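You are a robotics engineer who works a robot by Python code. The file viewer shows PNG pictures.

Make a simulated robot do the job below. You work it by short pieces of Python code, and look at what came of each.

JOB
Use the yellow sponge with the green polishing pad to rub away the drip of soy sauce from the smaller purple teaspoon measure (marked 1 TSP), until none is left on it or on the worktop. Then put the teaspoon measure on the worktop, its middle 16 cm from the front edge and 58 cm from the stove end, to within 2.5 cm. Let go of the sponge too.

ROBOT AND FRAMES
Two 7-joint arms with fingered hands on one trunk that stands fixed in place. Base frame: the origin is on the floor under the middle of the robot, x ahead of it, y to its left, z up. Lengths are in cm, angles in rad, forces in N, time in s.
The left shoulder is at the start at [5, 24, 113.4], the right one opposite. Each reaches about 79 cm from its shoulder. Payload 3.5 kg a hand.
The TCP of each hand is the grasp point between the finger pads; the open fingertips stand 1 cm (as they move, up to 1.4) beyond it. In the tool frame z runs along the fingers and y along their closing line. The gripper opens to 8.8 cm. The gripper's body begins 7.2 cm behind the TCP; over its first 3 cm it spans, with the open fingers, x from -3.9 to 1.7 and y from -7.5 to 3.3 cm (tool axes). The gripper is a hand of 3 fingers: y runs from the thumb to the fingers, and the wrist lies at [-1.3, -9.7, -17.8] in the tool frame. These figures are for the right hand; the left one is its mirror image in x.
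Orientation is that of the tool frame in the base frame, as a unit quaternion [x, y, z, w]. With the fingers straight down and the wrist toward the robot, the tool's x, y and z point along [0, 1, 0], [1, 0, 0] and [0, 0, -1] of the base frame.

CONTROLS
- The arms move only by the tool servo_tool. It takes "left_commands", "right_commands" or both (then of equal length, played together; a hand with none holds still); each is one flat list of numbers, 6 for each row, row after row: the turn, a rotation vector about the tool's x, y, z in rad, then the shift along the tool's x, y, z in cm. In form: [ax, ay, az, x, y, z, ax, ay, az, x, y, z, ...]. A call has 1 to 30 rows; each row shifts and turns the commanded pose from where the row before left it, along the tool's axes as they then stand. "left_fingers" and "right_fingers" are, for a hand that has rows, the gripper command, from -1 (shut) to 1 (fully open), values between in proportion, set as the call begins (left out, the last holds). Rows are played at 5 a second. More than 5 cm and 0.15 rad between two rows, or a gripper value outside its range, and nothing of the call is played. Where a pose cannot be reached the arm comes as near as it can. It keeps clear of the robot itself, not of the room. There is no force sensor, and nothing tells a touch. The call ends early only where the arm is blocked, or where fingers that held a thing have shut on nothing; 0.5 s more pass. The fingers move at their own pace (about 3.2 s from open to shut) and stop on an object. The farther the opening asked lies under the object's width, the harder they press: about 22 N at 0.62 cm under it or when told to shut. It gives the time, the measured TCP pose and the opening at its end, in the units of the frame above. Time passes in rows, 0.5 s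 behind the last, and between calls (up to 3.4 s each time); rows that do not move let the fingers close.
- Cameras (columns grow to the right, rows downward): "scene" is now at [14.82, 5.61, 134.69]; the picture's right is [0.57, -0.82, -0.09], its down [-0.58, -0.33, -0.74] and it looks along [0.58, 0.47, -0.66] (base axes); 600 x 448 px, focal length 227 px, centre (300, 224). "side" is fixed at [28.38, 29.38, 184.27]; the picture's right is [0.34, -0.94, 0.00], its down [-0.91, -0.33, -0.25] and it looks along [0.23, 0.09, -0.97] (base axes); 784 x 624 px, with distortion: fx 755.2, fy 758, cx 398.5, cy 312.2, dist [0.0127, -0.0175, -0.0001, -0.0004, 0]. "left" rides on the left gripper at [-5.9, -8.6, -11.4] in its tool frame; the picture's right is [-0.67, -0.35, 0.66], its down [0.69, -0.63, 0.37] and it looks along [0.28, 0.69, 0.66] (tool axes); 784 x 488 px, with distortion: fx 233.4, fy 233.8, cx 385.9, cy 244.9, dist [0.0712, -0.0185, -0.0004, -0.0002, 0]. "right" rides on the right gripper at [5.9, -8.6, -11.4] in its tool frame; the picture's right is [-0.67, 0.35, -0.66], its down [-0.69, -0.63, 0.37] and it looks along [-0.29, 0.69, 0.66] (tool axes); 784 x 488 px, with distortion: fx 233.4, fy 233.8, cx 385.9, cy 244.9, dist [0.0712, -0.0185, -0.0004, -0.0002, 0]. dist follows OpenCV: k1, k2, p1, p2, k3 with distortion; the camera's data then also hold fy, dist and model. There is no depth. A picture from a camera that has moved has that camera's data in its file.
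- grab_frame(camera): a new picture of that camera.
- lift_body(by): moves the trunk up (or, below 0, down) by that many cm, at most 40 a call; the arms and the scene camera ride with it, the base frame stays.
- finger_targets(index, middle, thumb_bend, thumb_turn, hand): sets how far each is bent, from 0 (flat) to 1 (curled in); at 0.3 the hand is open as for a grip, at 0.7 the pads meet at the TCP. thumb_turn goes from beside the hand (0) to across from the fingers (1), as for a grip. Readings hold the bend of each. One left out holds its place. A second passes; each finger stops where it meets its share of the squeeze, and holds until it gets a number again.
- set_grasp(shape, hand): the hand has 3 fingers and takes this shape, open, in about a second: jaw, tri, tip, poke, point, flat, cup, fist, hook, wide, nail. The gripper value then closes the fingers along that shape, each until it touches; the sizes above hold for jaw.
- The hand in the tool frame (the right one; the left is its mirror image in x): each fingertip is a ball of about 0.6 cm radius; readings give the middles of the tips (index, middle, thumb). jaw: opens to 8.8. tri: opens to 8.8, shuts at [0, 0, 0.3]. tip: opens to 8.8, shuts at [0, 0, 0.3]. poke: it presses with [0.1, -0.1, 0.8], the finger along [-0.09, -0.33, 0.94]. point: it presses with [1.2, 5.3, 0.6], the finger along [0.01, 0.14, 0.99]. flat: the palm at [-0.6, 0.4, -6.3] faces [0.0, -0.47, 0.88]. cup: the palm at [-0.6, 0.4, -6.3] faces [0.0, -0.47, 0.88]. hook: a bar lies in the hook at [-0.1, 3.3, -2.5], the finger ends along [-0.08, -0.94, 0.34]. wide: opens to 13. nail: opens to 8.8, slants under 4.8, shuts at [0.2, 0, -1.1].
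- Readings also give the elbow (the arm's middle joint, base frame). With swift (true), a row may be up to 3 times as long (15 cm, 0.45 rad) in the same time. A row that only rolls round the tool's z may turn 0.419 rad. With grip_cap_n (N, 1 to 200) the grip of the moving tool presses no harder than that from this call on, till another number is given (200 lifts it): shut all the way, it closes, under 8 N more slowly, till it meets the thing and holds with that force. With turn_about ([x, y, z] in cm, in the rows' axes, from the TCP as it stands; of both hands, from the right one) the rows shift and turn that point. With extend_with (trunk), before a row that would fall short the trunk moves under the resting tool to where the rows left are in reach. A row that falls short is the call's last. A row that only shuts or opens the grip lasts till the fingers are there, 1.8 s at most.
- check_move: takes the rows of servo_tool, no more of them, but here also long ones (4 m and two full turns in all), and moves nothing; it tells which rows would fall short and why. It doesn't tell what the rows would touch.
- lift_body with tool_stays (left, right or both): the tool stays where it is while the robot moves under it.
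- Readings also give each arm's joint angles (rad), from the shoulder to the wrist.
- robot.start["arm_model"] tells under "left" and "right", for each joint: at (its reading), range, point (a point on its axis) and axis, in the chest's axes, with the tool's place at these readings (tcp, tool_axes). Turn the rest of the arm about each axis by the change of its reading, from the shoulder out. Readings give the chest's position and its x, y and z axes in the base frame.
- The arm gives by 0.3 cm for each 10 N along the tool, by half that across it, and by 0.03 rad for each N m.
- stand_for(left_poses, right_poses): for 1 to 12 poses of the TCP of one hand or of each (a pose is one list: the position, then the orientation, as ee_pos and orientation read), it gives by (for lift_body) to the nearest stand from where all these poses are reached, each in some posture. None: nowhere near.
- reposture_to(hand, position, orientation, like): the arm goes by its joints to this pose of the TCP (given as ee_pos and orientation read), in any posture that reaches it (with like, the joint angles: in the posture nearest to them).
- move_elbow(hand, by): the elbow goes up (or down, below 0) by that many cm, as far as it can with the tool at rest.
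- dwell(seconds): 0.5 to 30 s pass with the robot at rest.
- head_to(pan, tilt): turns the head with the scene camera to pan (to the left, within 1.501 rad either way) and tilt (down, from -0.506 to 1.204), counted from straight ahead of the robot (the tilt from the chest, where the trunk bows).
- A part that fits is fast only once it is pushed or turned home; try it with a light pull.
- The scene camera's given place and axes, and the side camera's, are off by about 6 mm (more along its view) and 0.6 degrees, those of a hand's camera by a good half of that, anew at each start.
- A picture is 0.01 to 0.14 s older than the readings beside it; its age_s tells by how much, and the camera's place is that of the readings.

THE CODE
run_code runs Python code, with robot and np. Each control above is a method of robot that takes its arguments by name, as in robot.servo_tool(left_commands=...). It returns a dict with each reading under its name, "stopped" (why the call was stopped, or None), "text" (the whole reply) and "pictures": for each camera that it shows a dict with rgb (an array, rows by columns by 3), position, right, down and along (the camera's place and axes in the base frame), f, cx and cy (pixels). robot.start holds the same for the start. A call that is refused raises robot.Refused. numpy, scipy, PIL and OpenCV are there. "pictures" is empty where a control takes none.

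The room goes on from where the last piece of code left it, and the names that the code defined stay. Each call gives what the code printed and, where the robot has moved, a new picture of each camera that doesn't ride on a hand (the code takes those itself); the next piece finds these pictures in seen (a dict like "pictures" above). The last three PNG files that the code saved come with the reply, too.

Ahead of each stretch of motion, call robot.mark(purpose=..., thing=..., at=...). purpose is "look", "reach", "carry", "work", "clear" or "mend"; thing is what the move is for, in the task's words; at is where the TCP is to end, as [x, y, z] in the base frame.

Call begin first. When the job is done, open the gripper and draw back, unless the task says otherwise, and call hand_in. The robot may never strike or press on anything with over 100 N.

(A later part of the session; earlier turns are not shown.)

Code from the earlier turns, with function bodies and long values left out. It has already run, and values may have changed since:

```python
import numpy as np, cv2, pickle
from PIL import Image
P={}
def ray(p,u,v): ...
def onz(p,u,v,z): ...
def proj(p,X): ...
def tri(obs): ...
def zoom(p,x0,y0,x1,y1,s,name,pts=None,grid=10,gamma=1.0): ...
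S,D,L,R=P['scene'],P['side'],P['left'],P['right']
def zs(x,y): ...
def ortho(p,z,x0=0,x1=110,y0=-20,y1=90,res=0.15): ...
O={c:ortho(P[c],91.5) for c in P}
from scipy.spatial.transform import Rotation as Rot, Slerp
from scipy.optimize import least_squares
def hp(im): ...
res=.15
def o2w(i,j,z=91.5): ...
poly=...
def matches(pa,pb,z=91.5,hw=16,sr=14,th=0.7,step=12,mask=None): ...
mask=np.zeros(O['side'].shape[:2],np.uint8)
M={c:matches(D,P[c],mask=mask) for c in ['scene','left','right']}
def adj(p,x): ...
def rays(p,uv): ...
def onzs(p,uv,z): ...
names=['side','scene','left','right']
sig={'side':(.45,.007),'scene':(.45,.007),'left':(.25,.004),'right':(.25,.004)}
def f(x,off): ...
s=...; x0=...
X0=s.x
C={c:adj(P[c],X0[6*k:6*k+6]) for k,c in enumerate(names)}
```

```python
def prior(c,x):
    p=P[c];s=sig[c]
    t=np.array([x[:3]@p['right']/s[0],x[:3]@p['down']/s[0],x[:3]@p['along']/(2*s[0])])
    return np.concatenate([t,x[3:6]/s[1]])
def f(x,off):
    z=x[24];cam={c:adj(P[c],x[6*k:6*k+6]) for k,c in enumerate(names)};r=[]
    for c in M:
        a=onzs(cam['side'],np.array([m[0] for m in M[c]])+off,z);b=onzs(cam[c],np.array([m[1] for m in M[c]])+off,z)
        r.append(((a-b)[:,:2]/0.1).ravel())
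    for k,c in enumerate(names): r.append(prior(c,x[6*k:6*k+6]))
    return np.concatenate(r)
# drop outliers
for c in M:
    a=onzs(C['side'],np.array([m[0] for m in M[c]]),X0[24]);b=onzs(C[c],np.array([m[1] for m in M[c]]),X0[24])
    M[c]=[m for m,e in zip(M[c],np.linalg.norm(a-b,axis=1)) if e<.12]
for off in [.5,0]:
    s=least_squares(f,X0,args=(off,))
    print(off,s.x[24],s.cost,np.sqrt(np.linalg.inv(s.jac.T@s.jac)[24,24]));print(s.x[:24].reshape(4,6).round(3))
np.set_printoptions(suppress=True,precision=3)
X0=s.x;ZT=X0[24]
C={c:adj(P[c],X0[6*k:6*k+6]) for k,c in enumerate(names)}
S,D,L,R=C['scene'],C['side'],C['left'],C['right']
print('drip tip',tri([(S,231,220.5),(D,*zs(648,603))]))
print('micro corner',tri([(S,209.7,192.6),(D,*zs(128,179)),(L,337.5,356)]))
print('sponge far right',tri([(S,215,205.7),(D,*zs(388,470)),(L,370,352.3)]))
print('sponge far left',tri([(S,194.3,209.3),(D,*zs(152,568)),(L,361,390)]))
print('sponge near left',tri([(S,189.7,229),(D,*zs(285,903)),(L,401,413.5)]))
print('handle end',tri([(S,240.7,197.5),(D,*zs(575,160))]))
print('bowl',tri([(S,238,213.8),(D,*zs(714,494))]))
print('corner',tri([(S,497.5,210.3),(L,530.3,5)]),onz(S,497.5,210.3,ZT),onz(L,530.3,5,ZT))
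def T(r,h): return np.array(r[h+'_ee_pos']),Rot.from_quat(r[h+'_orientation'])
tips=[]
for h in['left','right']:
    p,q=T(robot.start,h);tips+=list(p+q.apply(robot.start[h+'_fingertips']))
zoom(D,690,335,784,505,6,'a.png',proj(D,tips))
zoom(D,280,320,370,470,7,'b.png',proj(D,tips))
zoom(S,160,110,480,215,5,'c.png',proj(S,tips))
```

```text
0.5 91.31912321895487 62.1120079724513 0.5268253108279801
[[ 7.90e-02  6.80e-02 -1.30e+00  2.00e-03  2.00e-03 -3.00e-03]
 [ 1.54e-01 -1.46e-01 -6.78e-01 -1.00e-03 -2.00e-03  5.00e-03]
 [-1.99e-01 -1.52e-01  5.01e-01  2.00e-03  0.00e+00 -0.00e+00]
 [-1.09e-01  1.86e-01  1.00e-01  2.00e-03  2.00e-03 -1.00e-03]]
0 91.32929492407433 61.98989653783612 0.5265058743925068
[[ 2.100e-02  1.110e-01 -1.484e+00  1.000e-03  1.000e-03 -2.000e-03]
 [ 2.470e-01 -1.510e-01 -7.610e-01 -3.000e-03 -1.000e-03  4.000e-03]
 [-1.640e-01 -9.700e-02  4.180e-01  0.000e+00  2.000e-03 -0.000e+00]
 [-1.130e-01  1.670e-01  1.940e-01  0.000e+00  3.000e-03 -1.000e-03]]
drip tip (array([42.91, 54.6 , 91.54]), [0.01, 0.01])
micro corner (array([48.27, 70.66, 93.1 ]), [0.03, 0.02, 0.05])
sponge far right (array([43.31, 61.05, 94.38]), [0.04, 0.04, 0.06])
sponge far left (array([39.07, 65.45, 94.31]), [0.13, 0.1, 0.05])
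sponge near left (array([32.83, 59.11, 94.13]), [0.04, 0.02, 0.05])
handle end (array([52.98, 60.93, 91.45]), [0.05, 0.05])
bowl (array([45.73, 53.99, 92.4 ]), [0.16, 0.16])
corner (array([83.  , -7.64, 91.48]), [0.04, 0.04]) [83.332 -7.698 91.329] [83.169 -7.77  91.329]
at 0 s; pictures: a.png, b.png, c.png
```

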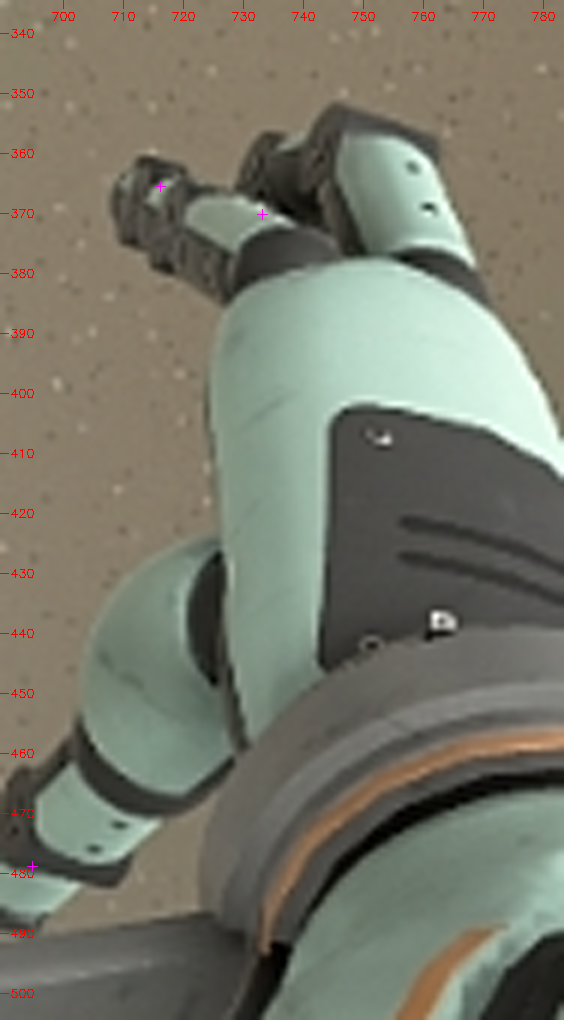

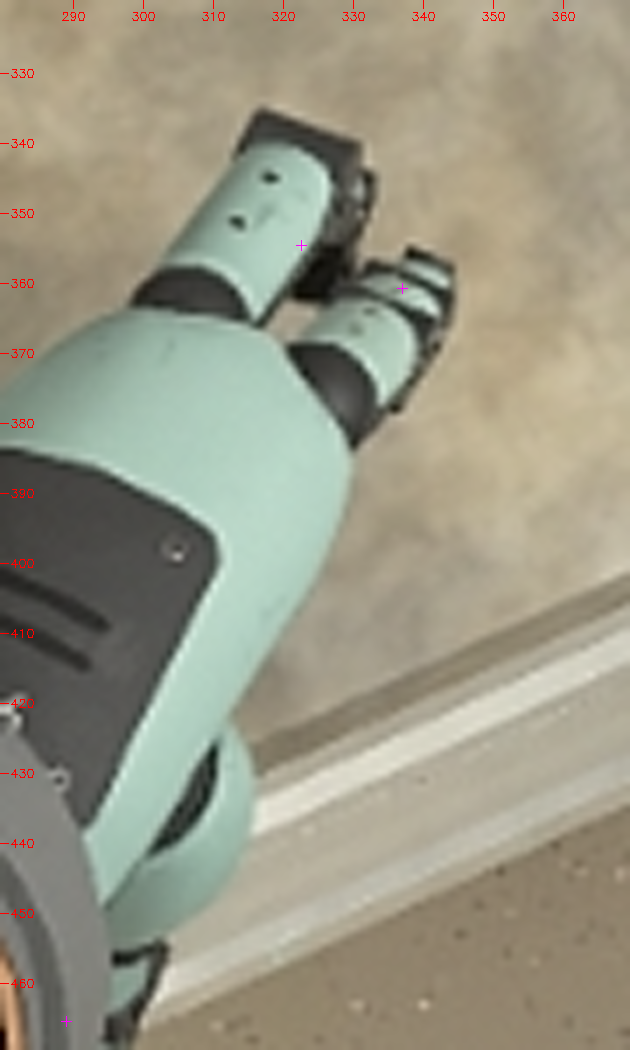

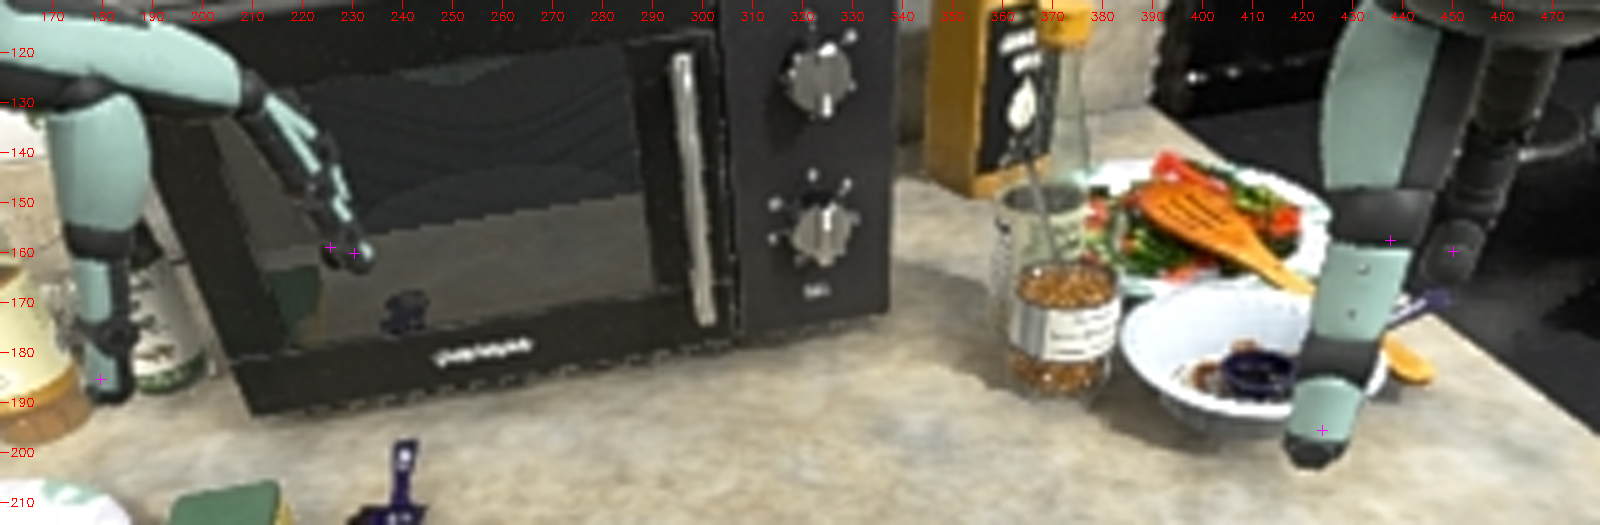

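```python
ZT=91.4
e=[onz(S,497.5,210.3,ZT),onz(S,400,228.2,ZT),onz(L,530.3,5,ZT),onz(L,521.7,79,ZT),onz(D,369.5,401.3,ZT),onz(D,317,427,ZT),onz(R,340,232,ZT),onz(R,387,236.5,ZT)]
e=np.array(e);print(e)
m=e.mean(0);_,_,vt=np.linalg.svd(e-m);U=vt[0]*np.sign(vt[0][1]);V=np.array([U[1],-U[0],0]);print(U,V,(e-m)@V,np.degrees(np.arctan2(V[1],V[0])))
se=np.array([onz(S,497.5,210.3,ZT),onz(S,446,172.5,ZT),onz(L,530.3,5,ZT),onz(L,480,38,ZT),onz(R,402.5,225,ZT),onz(R,382.5,150,ZT),onz(D,688,0,ZT),onz(D,783,153,ZT)])
print((se-m)@U)
O0=m+U*np.median((se-m)@U);print(O0)
def W(u,v,h=0): return O0+U*u+V*v+np.array([0,0,h])
def uvh(X): X=np.array(X)-O0;return np.array([X@U,X@V,X[...,2]]).T
def top(p,h,u0,u1,v0,v1,res,name=None,pts=None,gamma=1):
    us=np.arange(u1,u0,-res);vs=np.arange(v1,v0,-res);UU,VV=np.meshgrid(us,vs)
    X=O0+UU[...,None]*U+VV[...,None]*V+[0,0,h]
    Q=X-p['position'];a=Q@p['along'];x=Q@p['right']/a;y=Q@p['down']/a;r2=x*x+y*y;bad=(a<=0)|(r2>4)
    if 'dist' in p:
        k1,k2,p1,p2,k3=p['dist'];f=1+k1*r2+k2*r2*r2
        x,y=x*f+2*p1*x*y+p2*(r2+2*x*x),y*f+p1*(r2+2*y*y)+2*p2*x*y
    u=(x*p['f']+p['cx']).astype(np.float32);v=(y*p.get('fy',p['f'])+p['cy']).astype(np.float32);u[bad]=-10
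    im=cv2.remap(p['rgb'],u,v,cv2.INTER_CUBIC)
    if gamma!=1: im=(255*(im/255.)**gamma).astype(np.uint8)
    if name:
        g=5 if res>.04 else 1
        for a in range(int(u0)//g*g,int(u1)+1,g):
            X=int((u1-a)/res);cv2.line(im,(X,0),(X,8),(255,0,0),1);cv2.putText(im,str(a),(X-8,20),0,.4,(255,0,0),1)
        for a in range(int(v0)//g*g,int(v1)+1,g):
            Y=int((v1-a)/res);cv2.line(im,(0,Y),(8,Y),(255,0,0),1);cv2.putText(im,str(a),(10,Y+4),0,.4,(255,0,0),1)
        for a,b in (pts or []): cv2.drawMarker(im,(int((u1-a)/res),int((v1-b)/res)),(255,0,255),cv2.MARKER_CROSS,14,1)
        Image.fromarray(im).save(name)
    return im
top(D,0,-5,120,-10,55,.09,'a.png',[(58,16)])
top(D,0,62,92,8,34,.025,'b.png')
top(S,0,62,92,8,34,.025,'c.png')
for n,X in dict(base=[0,0,0],ls=[5,24,113],rs=[5,-24,113],lh=robot.start['left_ee_pos'],rh=robot.start['right_ee_pos'],mw=[48.27,70.66,93.1],he=[52.98,60.93,91.45],bowl=[45.73,53.99,92.4]).items(): print(n,uvh(X))
print(W(58,16))
print('mw top',uvh(tri([(S,184,111),(D,51,124)])[0]))
```

```text
[[83.219 -7.677 91.4  ]
 [63.747 11.976 91.4  ]
 [83.056 -7.691 91.4  ]
 [68.331  7.101 91.4  ]
 [38.59  37.022 91.4  ]
 [33.548 41.869 91.4  ]
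 [68.159  7.374 91.4  ]
 [78.012 -2.572 91.4  ]]
[-0.707  0.708  0.   ] [0.708 0.707 0.   ] [ 0.041  0.151 -0.084 -0.05   0.05  -0.092  0.02  -0.036] 44.96350162080302
[-26.331 -26.29  -26.227 -26.47  -26.394 -26.344 -26.392 -25.997]
[83.194 -7.71  91.4  ]
base [ 64.245 -53.416 -91.4  ]
ls [ 77.693 -32.919  21.6  ]
rs [ 43.73  -66.838  21.6  ]
lh [68.683 -1.921 25.13 ]
rh [ 38.395 -17.345  27.45 ]
mw [80.131 30.67   1.7  ]
he [69.918 27.127  0.05 ]
bowl [70.131 17.093  1.   ]
[53.529 44.635 91.4  ]
mw top [79.439 32.876 26.81 ]
at 0 s; pictures: a.png, b.png, c.png
```

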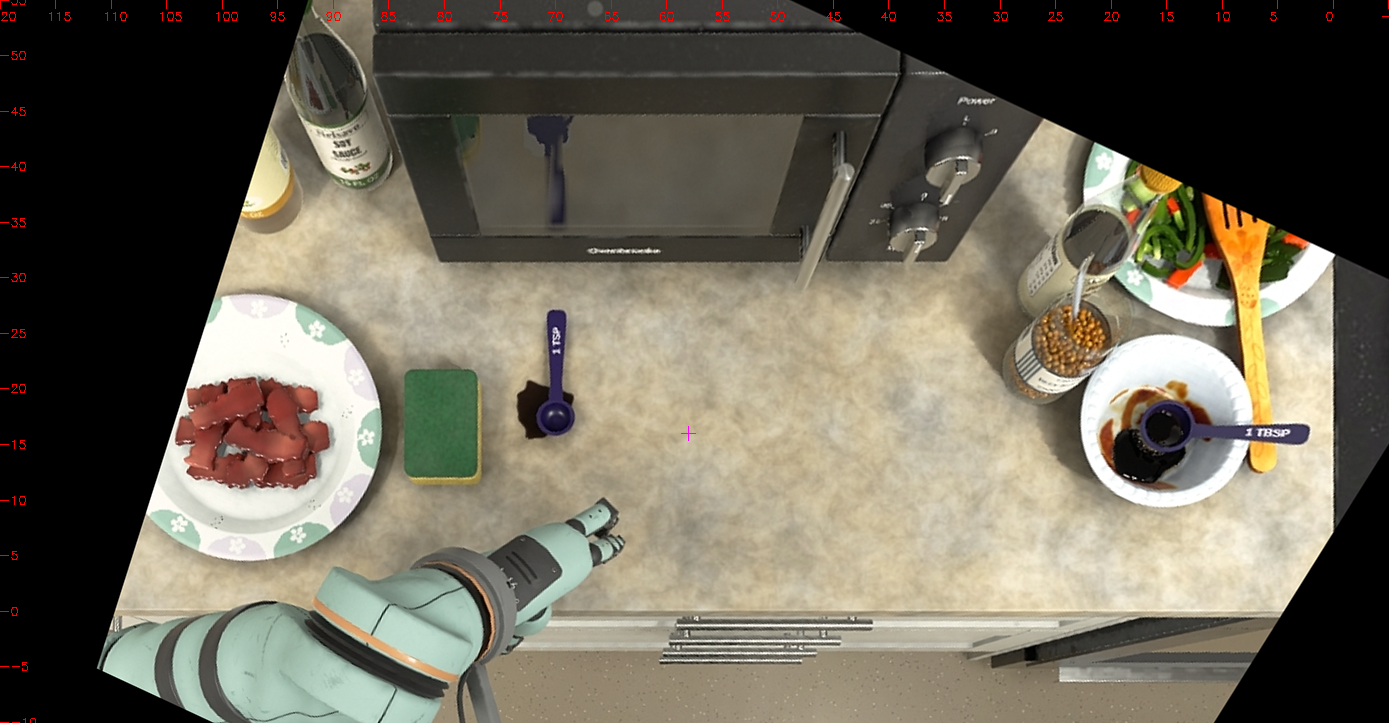

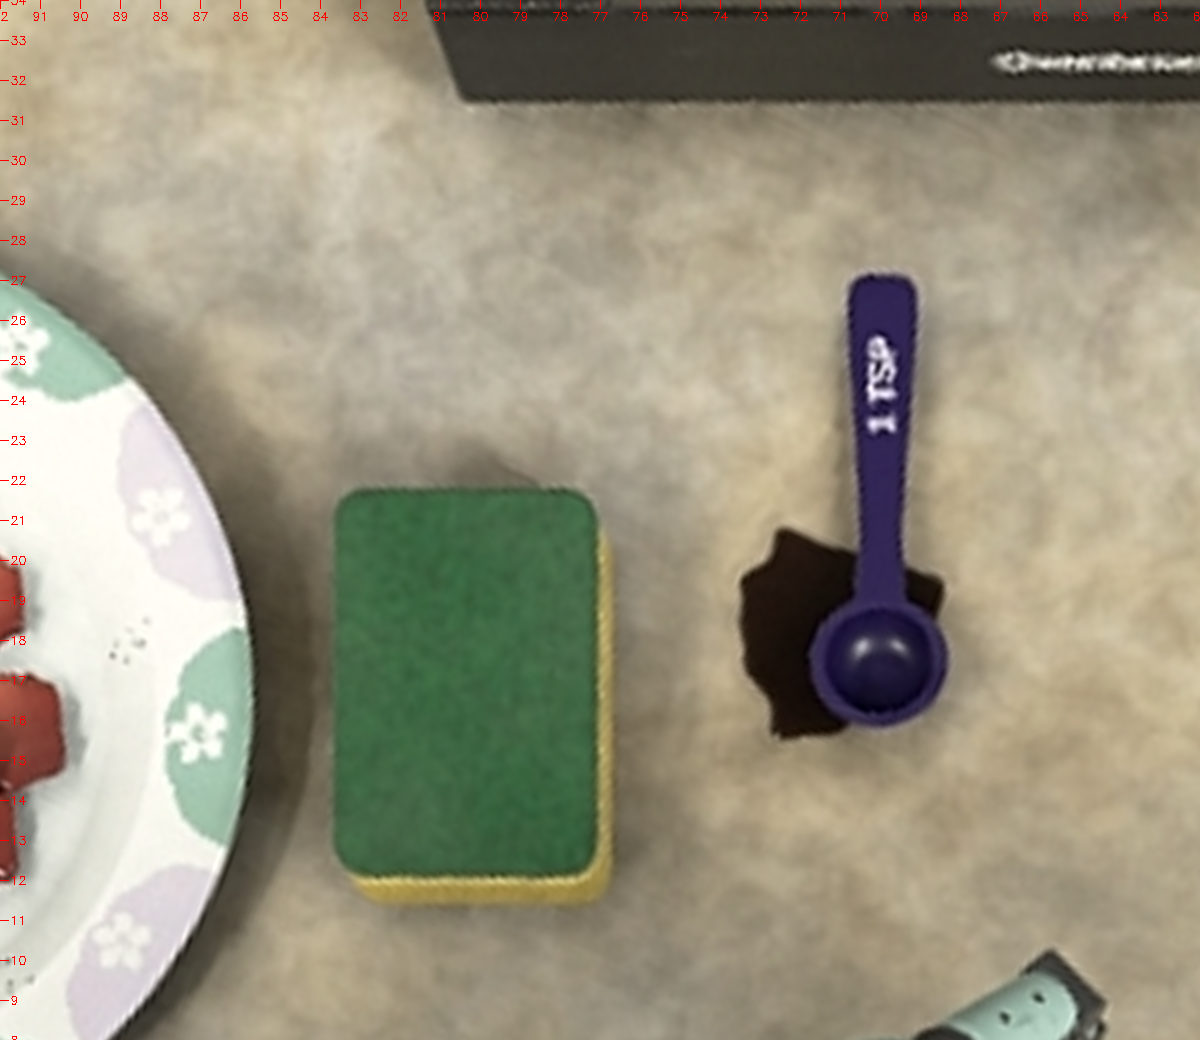

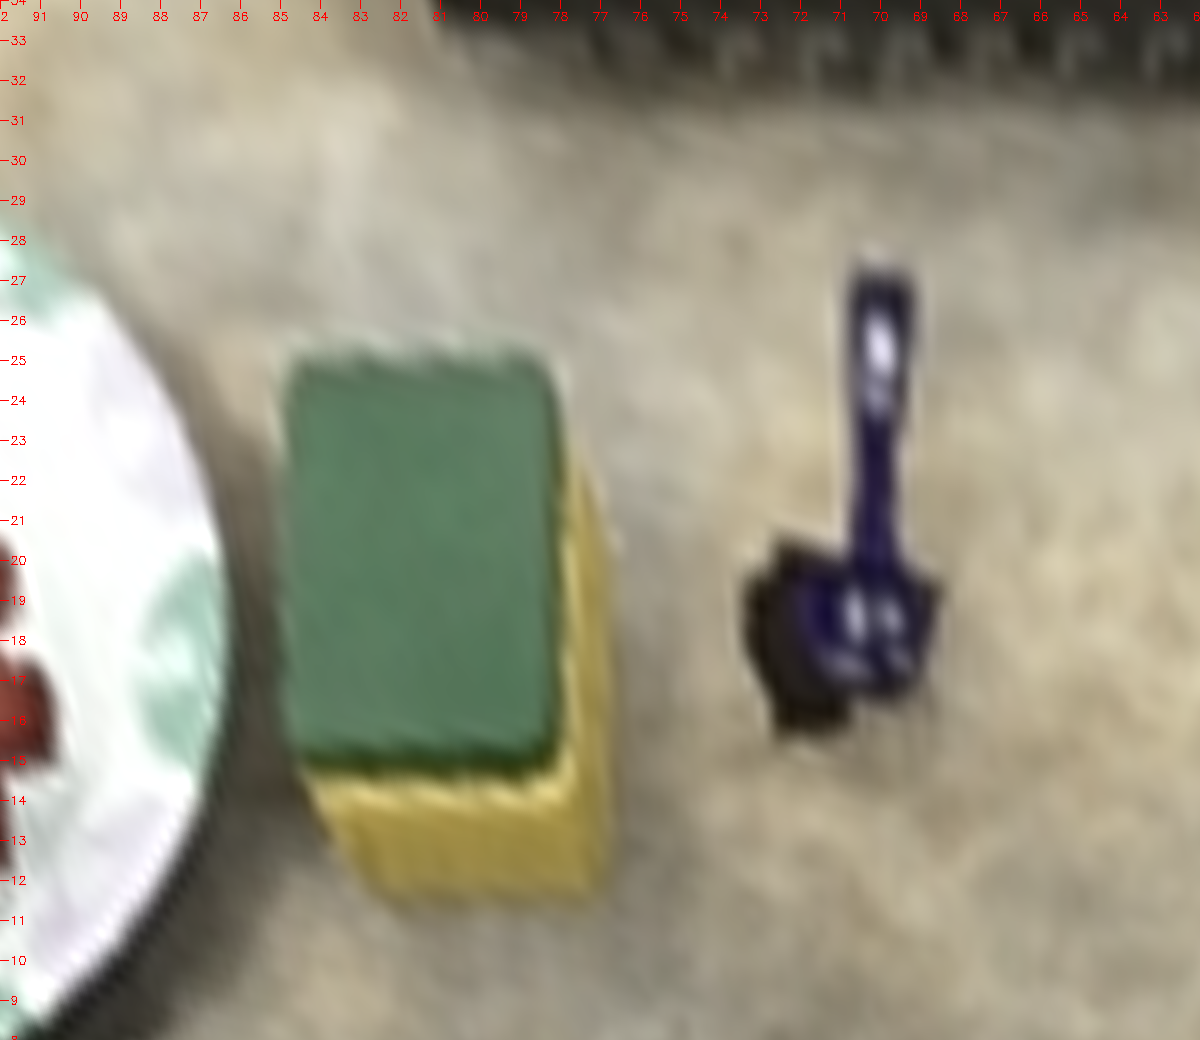

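```python
zoom(P['side'],222,225,292,325,12,'a.png',gamma=.45)
zoom(P['side'],155,105,230,190,12,'b.png',gamma=.5)
Z=np.array([0,0,1.])
def ori(yaw,pitch=0,roll=0):
    # yaw: direction of tool y, degrees from V toward U ; pitch about tool x; roll about tool y
    a=np.radians(yaw);y=V*np.cos(a)+U*np.sin(a);z=-Z;x=np.cross(y,z)
    return Rot.from_matrix(np.stack([x,y,z],1))*Rot.from_euler('x',pitch,degrees=True)*Rot.from_euler('y',roll,degrees=True)
def pose(p,q): return [float(a) for a in list(p)+list(q.as_quat())]
for nm,p in [('spoon',W(70,21,1)),('target',W(58,16,1))]:
    for yaw in [0,30,60,90]:
        for pit in [0,-30,-50]:
            try: r=robot.stand_for(right_poses=[pose(p,ori(yaw,pit))]);print('R',nm,yaw,pit,r['text'][:100])
            except robot.Refused as e: print(e)
for nm,p in [('spoon',W(70,21,1)),('target',W(58,16,1)),('sponge',W(80,16.3,2))]:
    for yaw in [-90,-45,0,45,90]:
        r=robot.stand_for(left_poses=[pose(p,ori(yaw))]);print('L',nm,yaw,r['text'][:200])
```

```text
R spoon 0 0 by: None
R spoon 0 -30 by: None
R spoon 0 -50 by: None
R spoon 30 0 by: None
R spoon 30 -30 by: None
R spoon 30 -50 by: None
R spoon 60 0 by: None
R spoon 60 -30 by: None
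R spoon 60 -50 by: None
R spoon 90 0 by: None
R spoon 90 -30 by: None
R spoon 90 -50 by: None
R target 0 0 by: None
R target 0 -30 by: None
R target 0 -50 by: None
R target 30 0 by: None
R target 30 -30 by: None
R target 30 -50 by: None
R target 60 0 by: None
R target 60 -30 by: None
R target 60 -50 by: None
R target 90 0 by: None
R target 90 -30 by: None
R target 90 -50 by: None
L spoon -90 by: -10.0
L spoon -45 by: -10.0
L spoon 0 by: 0.0
L spoon 45 by: -10.0
L spoon 90 by: -20.0
L target -90 by: -10.0
L target -45 by: 0.0
L target 0 by: 0.0
L target 45 by: -10.0
L target 90 by: -20.0
L sponge -90 by: -10.0
L sponge -45 by: 0.0
L sponge 0 by: 0.0
L sponge 45 by: 0.0
L sponge 90 by: -10.0
at 0 s; pictures: scene, side, a.png, b.png
```

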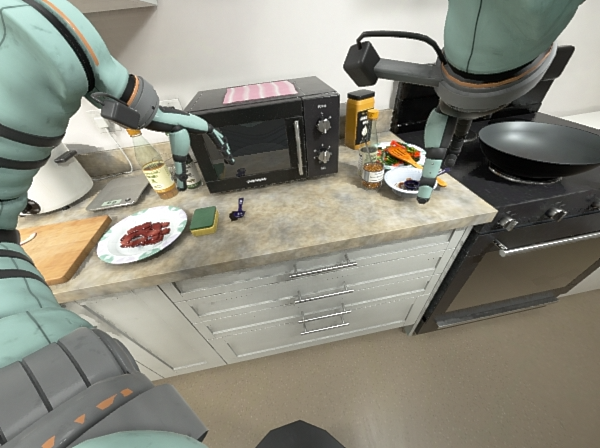

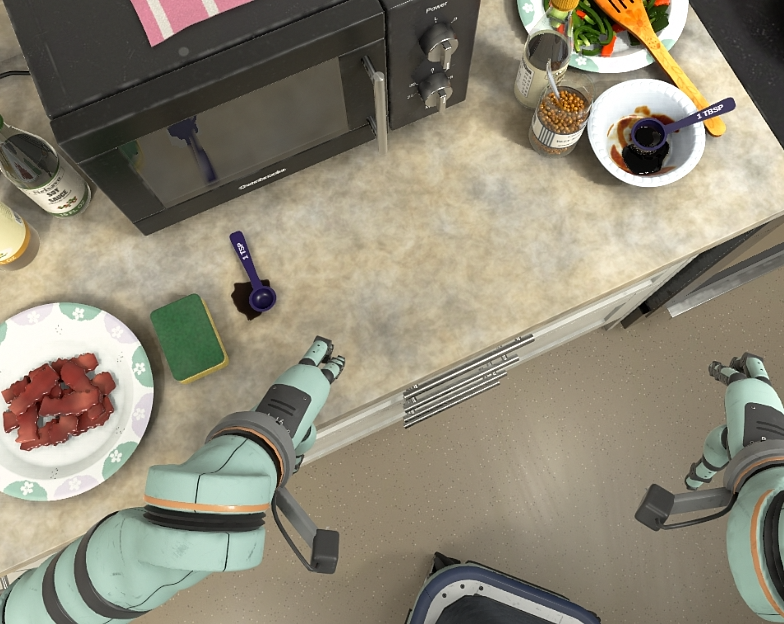

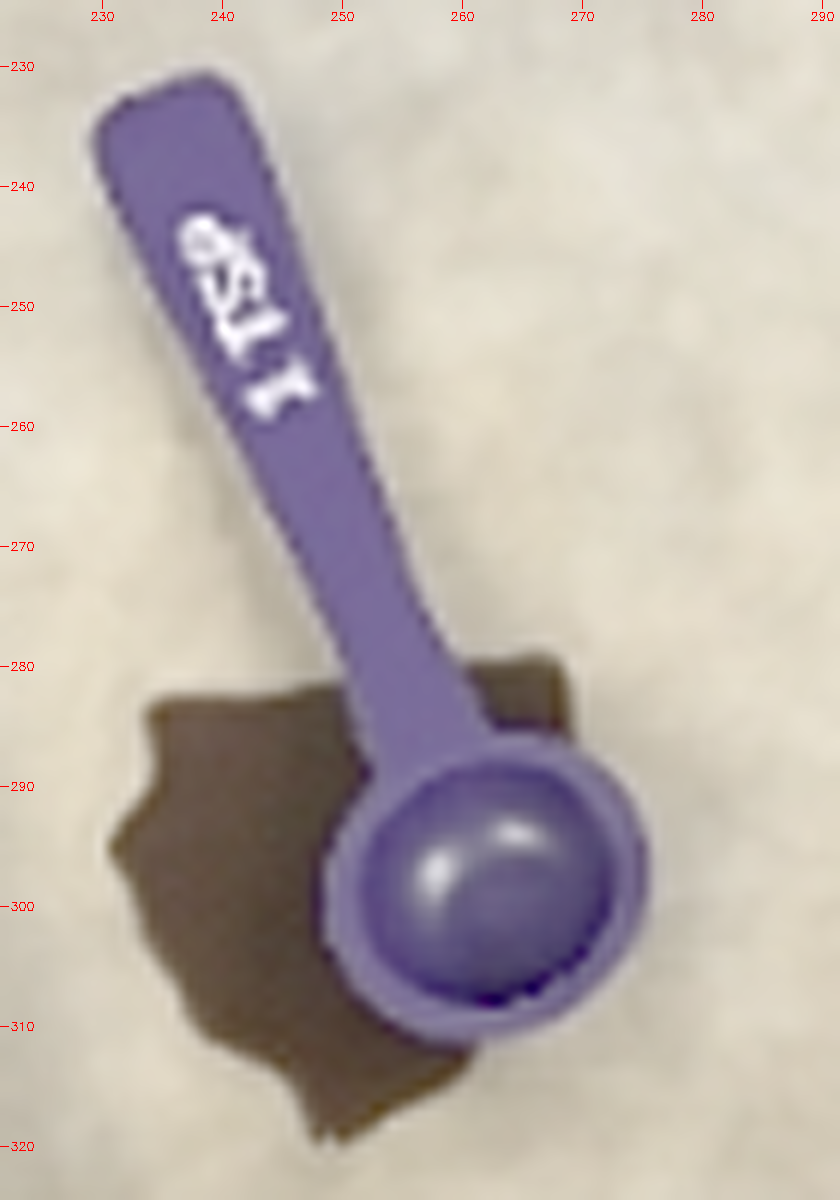

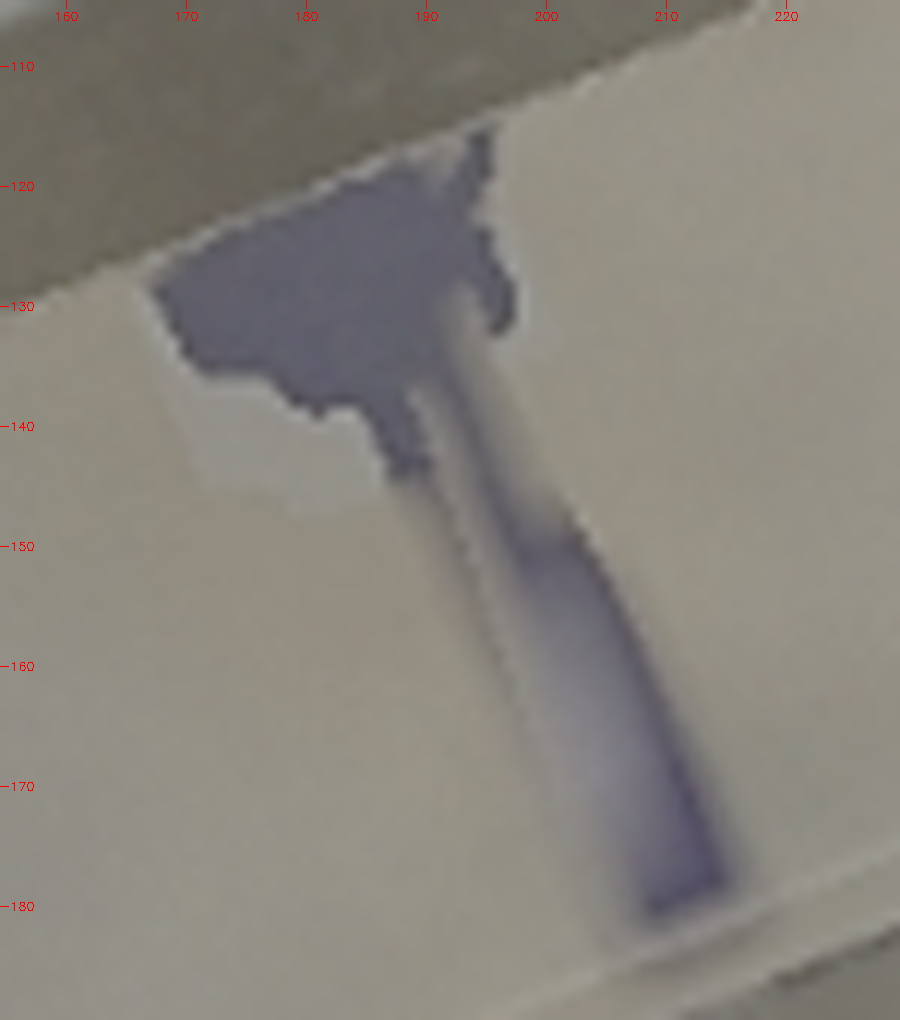

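```python
cmd=list(T(robot.start,'left'))
def rows_of(poses,start=None):
    p,q=start or cmd;out=[]
    for p2,q2 in poses:
        out+=list((q.inv()*q2).as_rotvec())+list(q.inv().apply(p2-p));p,q=p2,q2
    return [float(a) for a in out]
def ease(n): t=np.arange(1,n+1)/n;return .5-.5*np.cos(np.pi*t)
def bez(ctrl,q1,n,start=None,rot_end=1.0):
    p,q=start or cmd;c=[p]+list(ctrl);sl=Slerp([0,1],Rot.concatenate([q,q1]));out=[]
    for t in ease(n):
        b=list(c)
        while len(b)>1: b=[(1-t)*x+t*y for x,y in zip(b,b[1:])]
        out.append((b[0],sl(min(1,t/rot_end))))
    return out
def show(r):
    p,q=T(r,'left')
    print('t',r['time'],'stop',r['stopped'],'uvh',uvh(p),'err',uvh(p)-uvh(cmd[0]),'rot',(cmd[1].inv()*q).as_rotvec(),'open',r['left_opening'],'tips',r['left_fingertips'],'\n  j',r['left_joint angles'],'elbow',uvh(r['left_elbow']),'chest',r['chest position'])
def play(poses,**k):
    global last
    last=robot.servo_tool(left_commands=rows_of(poses),**k);cmd[:]=poses[-1];show(last);return last
for roll in [0,10,-10]:
    q=ori(-90,0,roll)
    ps=[(W(70,21.8,7),q),(W(70,21.8,1.1),q),(W(80,21.8,4.1),q),(W(52,16,1.1),q),(W(80,16,1.5),q),(W(58,17,1.1),q)]
    print(roll,uvh(W(70,21.8,1.1)+q.apply([1.3,-9.7,-17.8])));print(robot.check_move(left_commands=rows_of(ps))['text'])
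print(robot.stand_for(left_poses=[pose(p,ori(-90)) for p,_ in ps])['text'])
```

```text
0 [79.7 23.1 18.9]
every row is in reach
left fingertips at the last pose, as now bent (base frame): [[57.3, 41.4, 92.4], [58.3, 42.3, 92.3], [50.6, 48.7, 92.5]]
10 [79.7   19.989 18.855]
every row is in reach
left fingertips at the last pose, as now bent (base frame): [[57.3, 41.4, 92.3], [58.4, 42.3, 92.4], [50.6, 48.8, 92.5]]
-10 [79.7   26.171 18.404]
every row is in reach
left fingertips at the last pose, as now bent (base frame): [[57.2, 41.4, 92.5], [58.3, 42.2, 92.1], [50.6, 48.7, 92.5]]
by: None
at 0 s; pictures: scene, side
```

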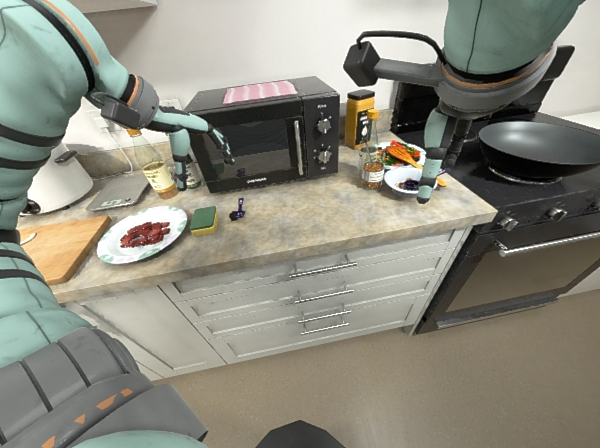

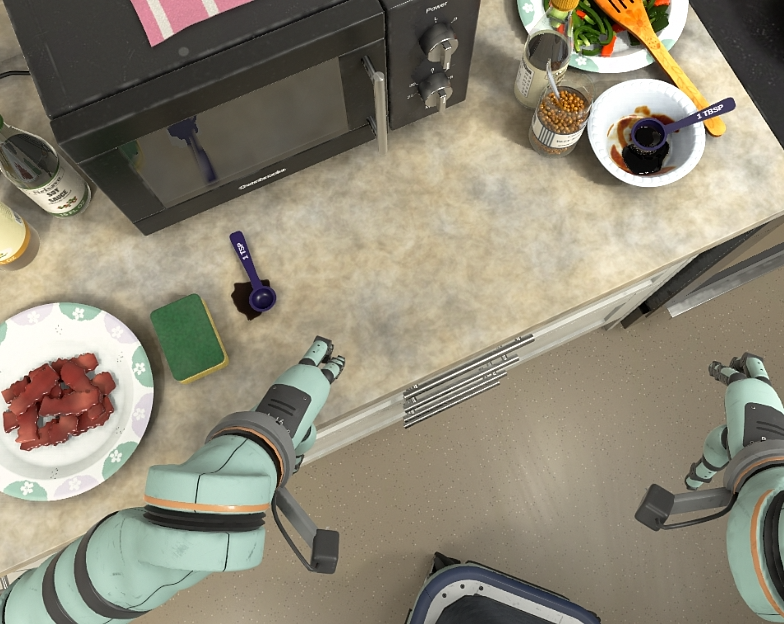

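```python
AM=robot.start['arm_model']['left']
def fk(j,r=robot.start):
    Rm=np.eye(3);t=np.zeros(3);pts=[]
    for a,pt,ax,j0 in zip(j,AM['point'],AM['axis'],AM['at']):
        pt=np.array(pt);ax=np.array(ax)/np.linalg.norm(ax);pts.append(Rm@pt+t)
        Ri=Rot.from_rotvec(ax*(a-j0)).as_matrix();t=Rm@(pt-Ri@pt)+t;Rm=Rm@Ri
    Cx=np.array(r['chest axes']).T;cp=np.array(r['chest position'])
    return cp+Cx@(Rm@AM['tcp']+t),Rot.from_matrix(Cx@Rm@np.array(AM['tool_axes']).T),cp+np.array(pts)@Cx.T
j0=np.array(robot.start['left_joint angles']);p,q,pts=fk(j0);print(p,q.as_quat())
rg=np.array(AM['range'])
def ik(p,q,j):
    def f(x):
        a,b,_=fk(x);return np.concatenate([a-p,30*(b.inv()*q).as_rotvec(),.3*(x-j)])
    return least_squares(f,np.clip(j,rg[:,0]+.01,rg[:,1]-.01),bounds=(rg[:,0],rg[:,1])).x
for roll in [0,8]:
    q=ori(-90,0,roll);j=j0;st=tuple(cmd)
    for p in [W(70,21.8,7),W(70,21.8,1.1),W(80,21.8,4.1),W(52,16,1.1),W(80,16,1.5),W(58,17,1.1),W(61,10,1.1)]:
        for a,b in bez([p],q,5,st): j=ik(a,b,j)
        st=(p,q);a,b,pts=fk(j);print(roll,uvh(p),j.round(2),np.linalg.norm(a-p).round(2),'elb',uvh(pts[3]).round(0))
```

```text
[ 33.055  39.412 116.702] [ 0.707  0.707  0.001 -0.   ]
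0 [70.  21.8  7. ] [ 0.72  1.17  0.26  0.95  2.16 -2.16 -0.36] 0.0 elb [85. -3. 15.]
0 [70.  21.8  1.1] [ 0.65  1.08  0.3   0.94  2.05 -2.06 -0.49] 0.0 elb [85. -4. 12.]
0 [80.  21.8  4.1] [ 0.56  1.24  0.41  0.79  2.23 -2.23 -0.56] 0.0 elb [89. -5. 16.]
0 [52.  16.   1.1] [ 0.79  0.85  0.08  1.25  1.81 -1.88 -0.16] 0.0 elb [78. -4.  9.]
0 [80.  16.   1.5] [ 0.18  1.13  0.61  1.24  2.28 -2.16 -0.41] 0.0 elb [ 94. -10.  10.]
0 [58.  17.   1.1] [ 0.68  0.91  0.2   1.26  1.9  -1.97 -0.21] 0.0 elb [81. -5.  9.]
0 [61.  10.   1.1] [ 0.39  0.95  0.3   1.67  2.   -1.94 -0.02] 0.0 elb [87. -8.  6.]
8 [70.  21.8  7. ] [ 0.59  1.15  0.35  1.15  2.07 -2.02 -0.42] 0.0 elb [87. -5. 13.]
8 [70.  21.8  1.1] [ 0.52  1.05  0.38  1.14  1.95 -1.93 -0.54] 0.0 elb [87. -6. 10.]
8 [80.  21.8  4.1] [ 0.39  1.2   0.54  1.02  2.14 -2.08 -0.62] 0.0 elb [91. -7. 13.]
8 [52.  16.   1.1] [ 0.71  0.84  0.11  1.39  1.69 -1.8  -0.2 ] 0.0 elb [79. -5.  7.]
8 [80.  16.   1.5] [ 0.11  1.06  0.7   1.39  2.15 -2.06 -0.49] 0.0 elb [ 95. -11.   9.]
8 [58.  17.   1.1] [ 0.61  0.89  0.25  1.41  1.78 -1.88 -0.25] 0.0 elb [82. -6.  7.]
8 [61.  10.   1.1] [ 0.34  0.91  0.33  1.78  1.86 -1.88 -0.08] 0.0 elb [ 88. -10.   5.]
at 0 s; pictures: none, as the robot has not moved
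```

```python
Q=ori(-90,0,3)
tgt=W(70,21,5.5)
robot.mark(purpose='reach',thing='purple teaspoon measure',at=[float(a) for a in W(70,21.7,1.1)])
r=play(bez([W(70,17,17),tgt],Q,14,rot_end=.9),left_fingers=-0.3)
def cam(c):
    p=robot.grab_frame(camera=c)['pictures'][c]
    return p
L1=cam('left');D1=cam('side');S1=cam('scene');r1=r
Image.fromarray(L1['rgb']).resize((1568,976),Image.LANCZOS).save('a.png')
```

```text
t 3.9 stop None uvh [69.942 20.72   5.57 ] err [-0.058 -0.28   0.07 ] rot [ 0.003 -0.003  0.001] open 3.01 tips [[-0.52, 2.11, 0.31], [0.89, 2.12, 0.48], [-0.03, -2.24, 0.16]] 
  j [0.525, 1.295, 0.133, 1.127, 2.255, -1.859, -0.464] elbow [89.541 -5.158 16.1  ] chest [1.89, 0.25, 113.71]
at 4 s; pictures: scene, side, a.png
```

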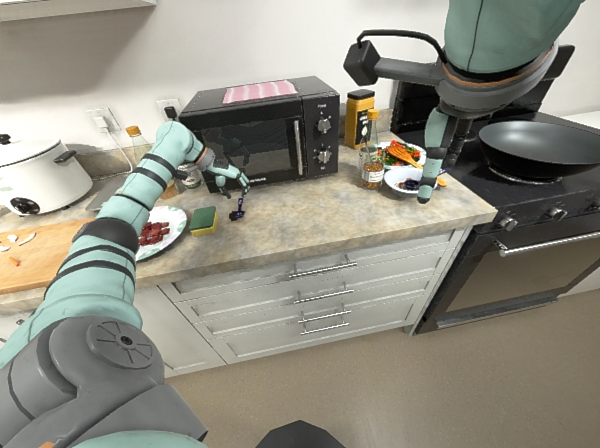

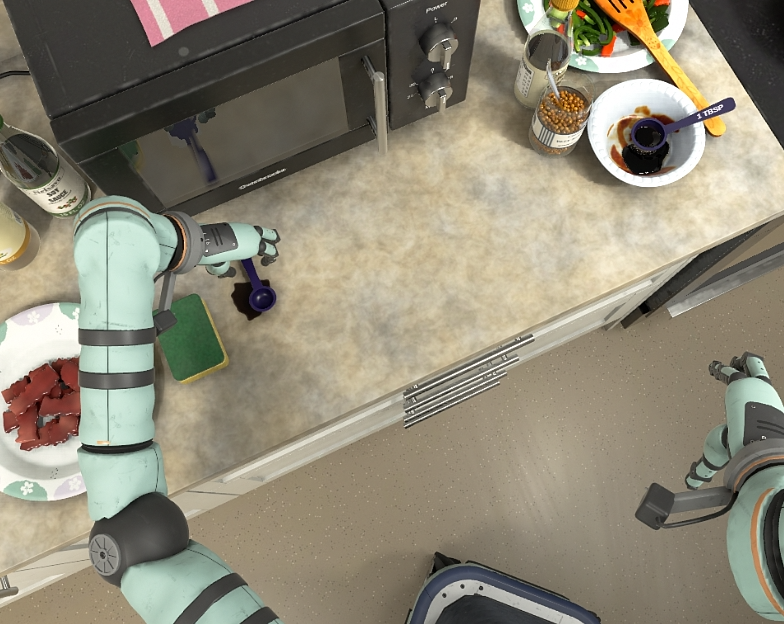

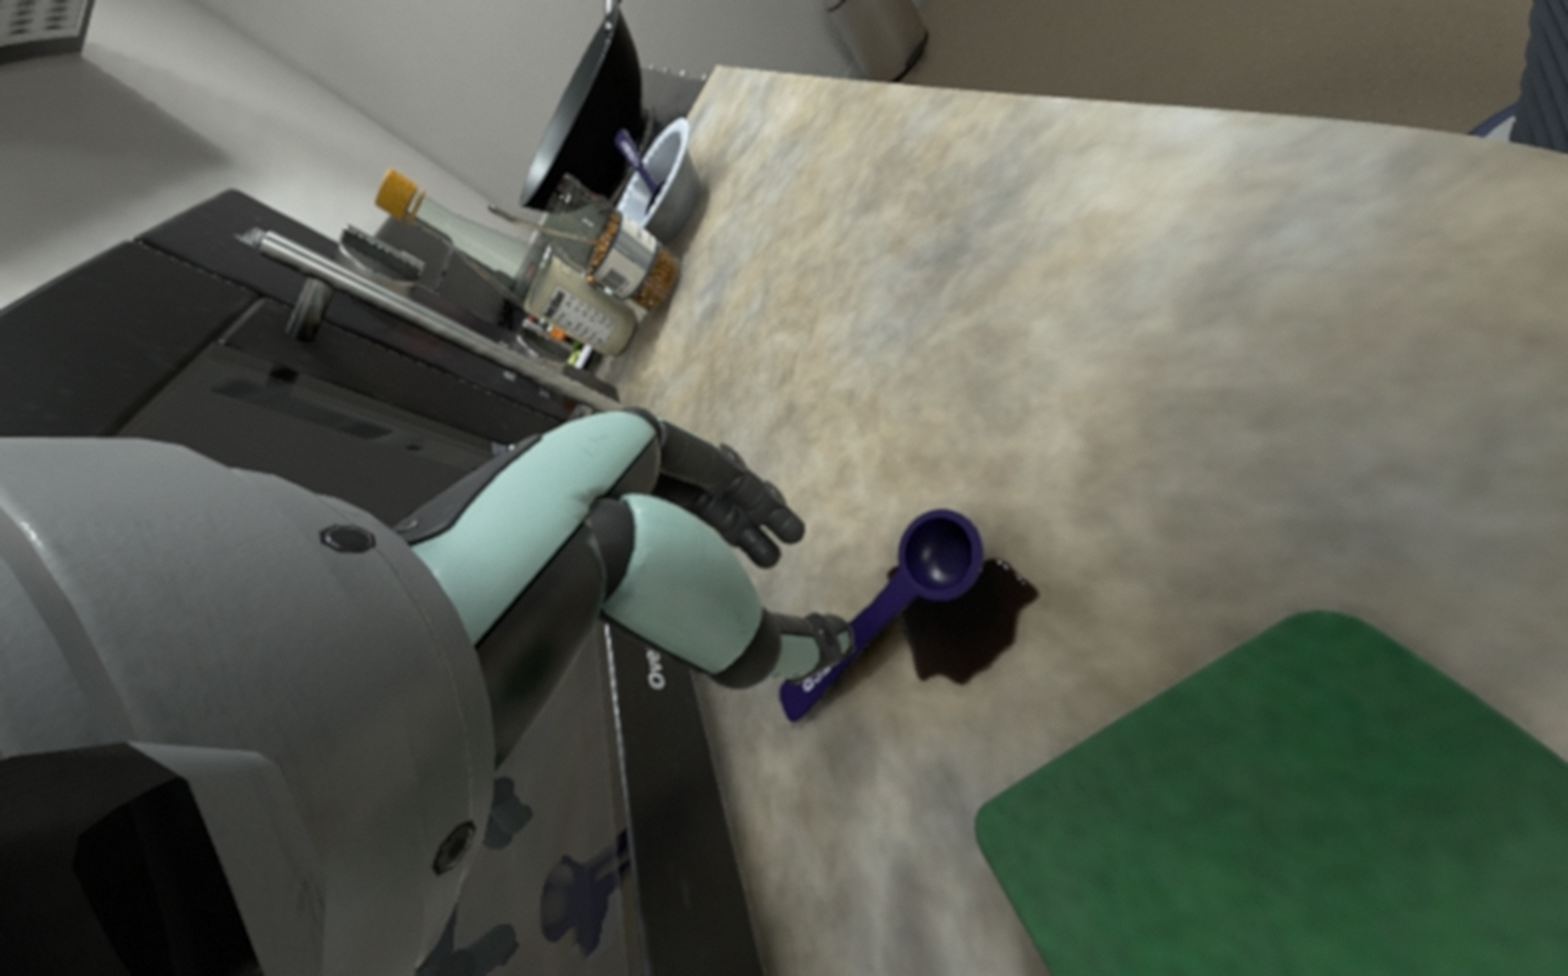

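```python
rr=robot.grab_frame(camera='left');show(rr);print(uvh(L1['position']),uvh(rr['pictures']['left']['position']))
def adjc(p,x):
    B=np.stack([p['right'],p['down'],p['along']],1)
    return adj(p,np.concatenate([B@x[:3],B@x[3:6]]))
views=[(c,P[c],M[c]) for c in M]
m1=matches(C['side'],L1,z=91.4,mask=mask,th=.8);print(len(m1))
views.append(('left',L1,m1))
def fb(x):
    z=x[24];off={c:x[6*k:6*k+6] for k,c in enumerate(names)};r=[];sd=adjc(P['side'],off['side'])
    for c,p,m in views:
        a=onzs(sd,np.array([k[0] for k in m]),z)
        r.append(((proj(adjc(p,off[c]),a)-np.array([k[1] for k in m]))/1.5).ravel())
    for c in names:
        s=sig[c];r.append(off[c]/np.array([s[0],s[0],2*s[0],s[1],s[1],s[1]]))
    return np.concatenate(r)
x0=np.zeros(25);x0[24]=91.4
s=least_squares(fb,x0,loss='soft_l1',f_scale=2);X1=s.x
print(X1[24],np.sqrt(np.linalg.inv(s.jac.T@s.jac)[24,24]),np.median(np.abs(s.fun))*1.5);print(X1[:24].reshape(4,6))
OFF={c:X1[6*k:6*k+6] for k,c in enumerate(names)}
L1c=adjc(L1,OFF['left']);Dc=adjc(P['side'],OFF['side']);Sc=adjc(P['scene'],OFF['scene'])
p,q=T(rr,'left');tips=p+q.apply(rr['left_fingertips'])
zoom(L1c,360,235,530,370,8,'a.png',proj(L1c,tips),gamma=.55)
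```

```text
Traceback (most recent call last):
  File "code12", line 2, in <module>
    rr=robot.grab_frame(camera='left');show(rr);print(uvh(L1['position']),uvh(rr['pictures']['left']['position']))
                                       ~~~~^^^^
  File "code9", line 17, in show
    p,q=T(r,'left')
        ~^^^^^^^^^^
  File "code6", line 32, in T
    def T(r,h): return np.array(r[h+'_ee_pos']),Rot.from_quat(r[h+'_orientation'])
                                ~^^^^^^^^^^^^^
KeyError: 'left_ee_pos'
at 4 s; pictures: none, as the robot has not moved
```

```python
print(rr.keys(),rr['text']);print(uvh(L1['position']),uvh(rr['pictures']['left']['position']))
L1=rr['pictures']['left']
p,q=T(robot.start,'left');CP=q.inv().apply(P['left']['position']-p);CB=q.inv().as_matrix()@np.stack([P['left'][k] for k in['right','down','along']],1)
def tcp_from(Lp):
    q=Rot.from_matrix(np.stack([Lp[k] for k in['right','down','along']],1)@CB.T);return Lp['position']-q.apply(CP),q
print(CP,uvh(tcp_from(L1)[0]))
def adjc(p,x):
    B=np.stack([p['right'],p['down'],p['along']],1)
    return adj(p,np.concatenate([B@x[:3],B@x[3:6]]))
views=[(c,P[c],M[c]) for c in M]
m1=matches(C['side'],L1,z=91.4,mask=mask,th=.8);print(len(m1))
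views.append(('left',L1,m1))
def fb(x):
    z=x[24];off={c:x[6*k:6*k+6] for k,c in enumerate(names)};r=[];sd=adjc(P['side'],off['side'])
    for c,p,m in views:
        a=onzs(sd,np.array([k[0] for k in m]),z)
        r.append(((proj(adjc(p,off[c]),a)-np.array([k[1] for k in m]))/1.5).ravel())
    for c in names:
        s=sig[c];r.append(off[c]/np.array([s[0],s[0],2*s[0],s[1],s[1],s[1]]))
    return np.concatenate(r)
x0=np.zeros(25);x0[24]=91.4
s=least_squares(fb,x0,loss='soft_l1',f_scale=2);X1=s.x
print(X1[24],np.sqrt(np.linalg.inv(s.jac.T@s.jac)[24,24]),np.median(np.abs(s.fun))*1.5);print(X1[:24].reshape(4,6))
OFF={c:X1[6*k:6*k+6] for k,c in enumerate(names)}
L1c=adjc(L1,OFF['left']);Dc=adjc(P['side'],OFF['side']);Sc=adjc(P['scene'],OFF['scene'])
p,q=tcp_from(L1);tips=p+q.apply(last['left_fingertips'])
zoom(L1c,360,235,530,370,8,'a.png',proj(L1c,tips),gamma=.55)
```

```text
dict_keys(['stopped', 'text', 'taken', 'pictures']) taken
[78.558 14.358 16.7  ] [78.558 14.358 16.7  ]
[ -6.02  -8.57 -11.27] [70.039 20.965  5.724]
179
90.41060631043788 0.2385465067814752 0.06519997312608439
[[-0.225  0.017  0.564 -0.     0.001  0.002]
 [ 0.494  0.576  0.223 -0.004  0.001 -0.005]
 [-0.141  0.029 -0.261 -0.001  0.002  0.001]
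 [ 0.134  0.046  0.06  -0.001 -0.     0.   ]]
at 4 s; pictures: a.png
```

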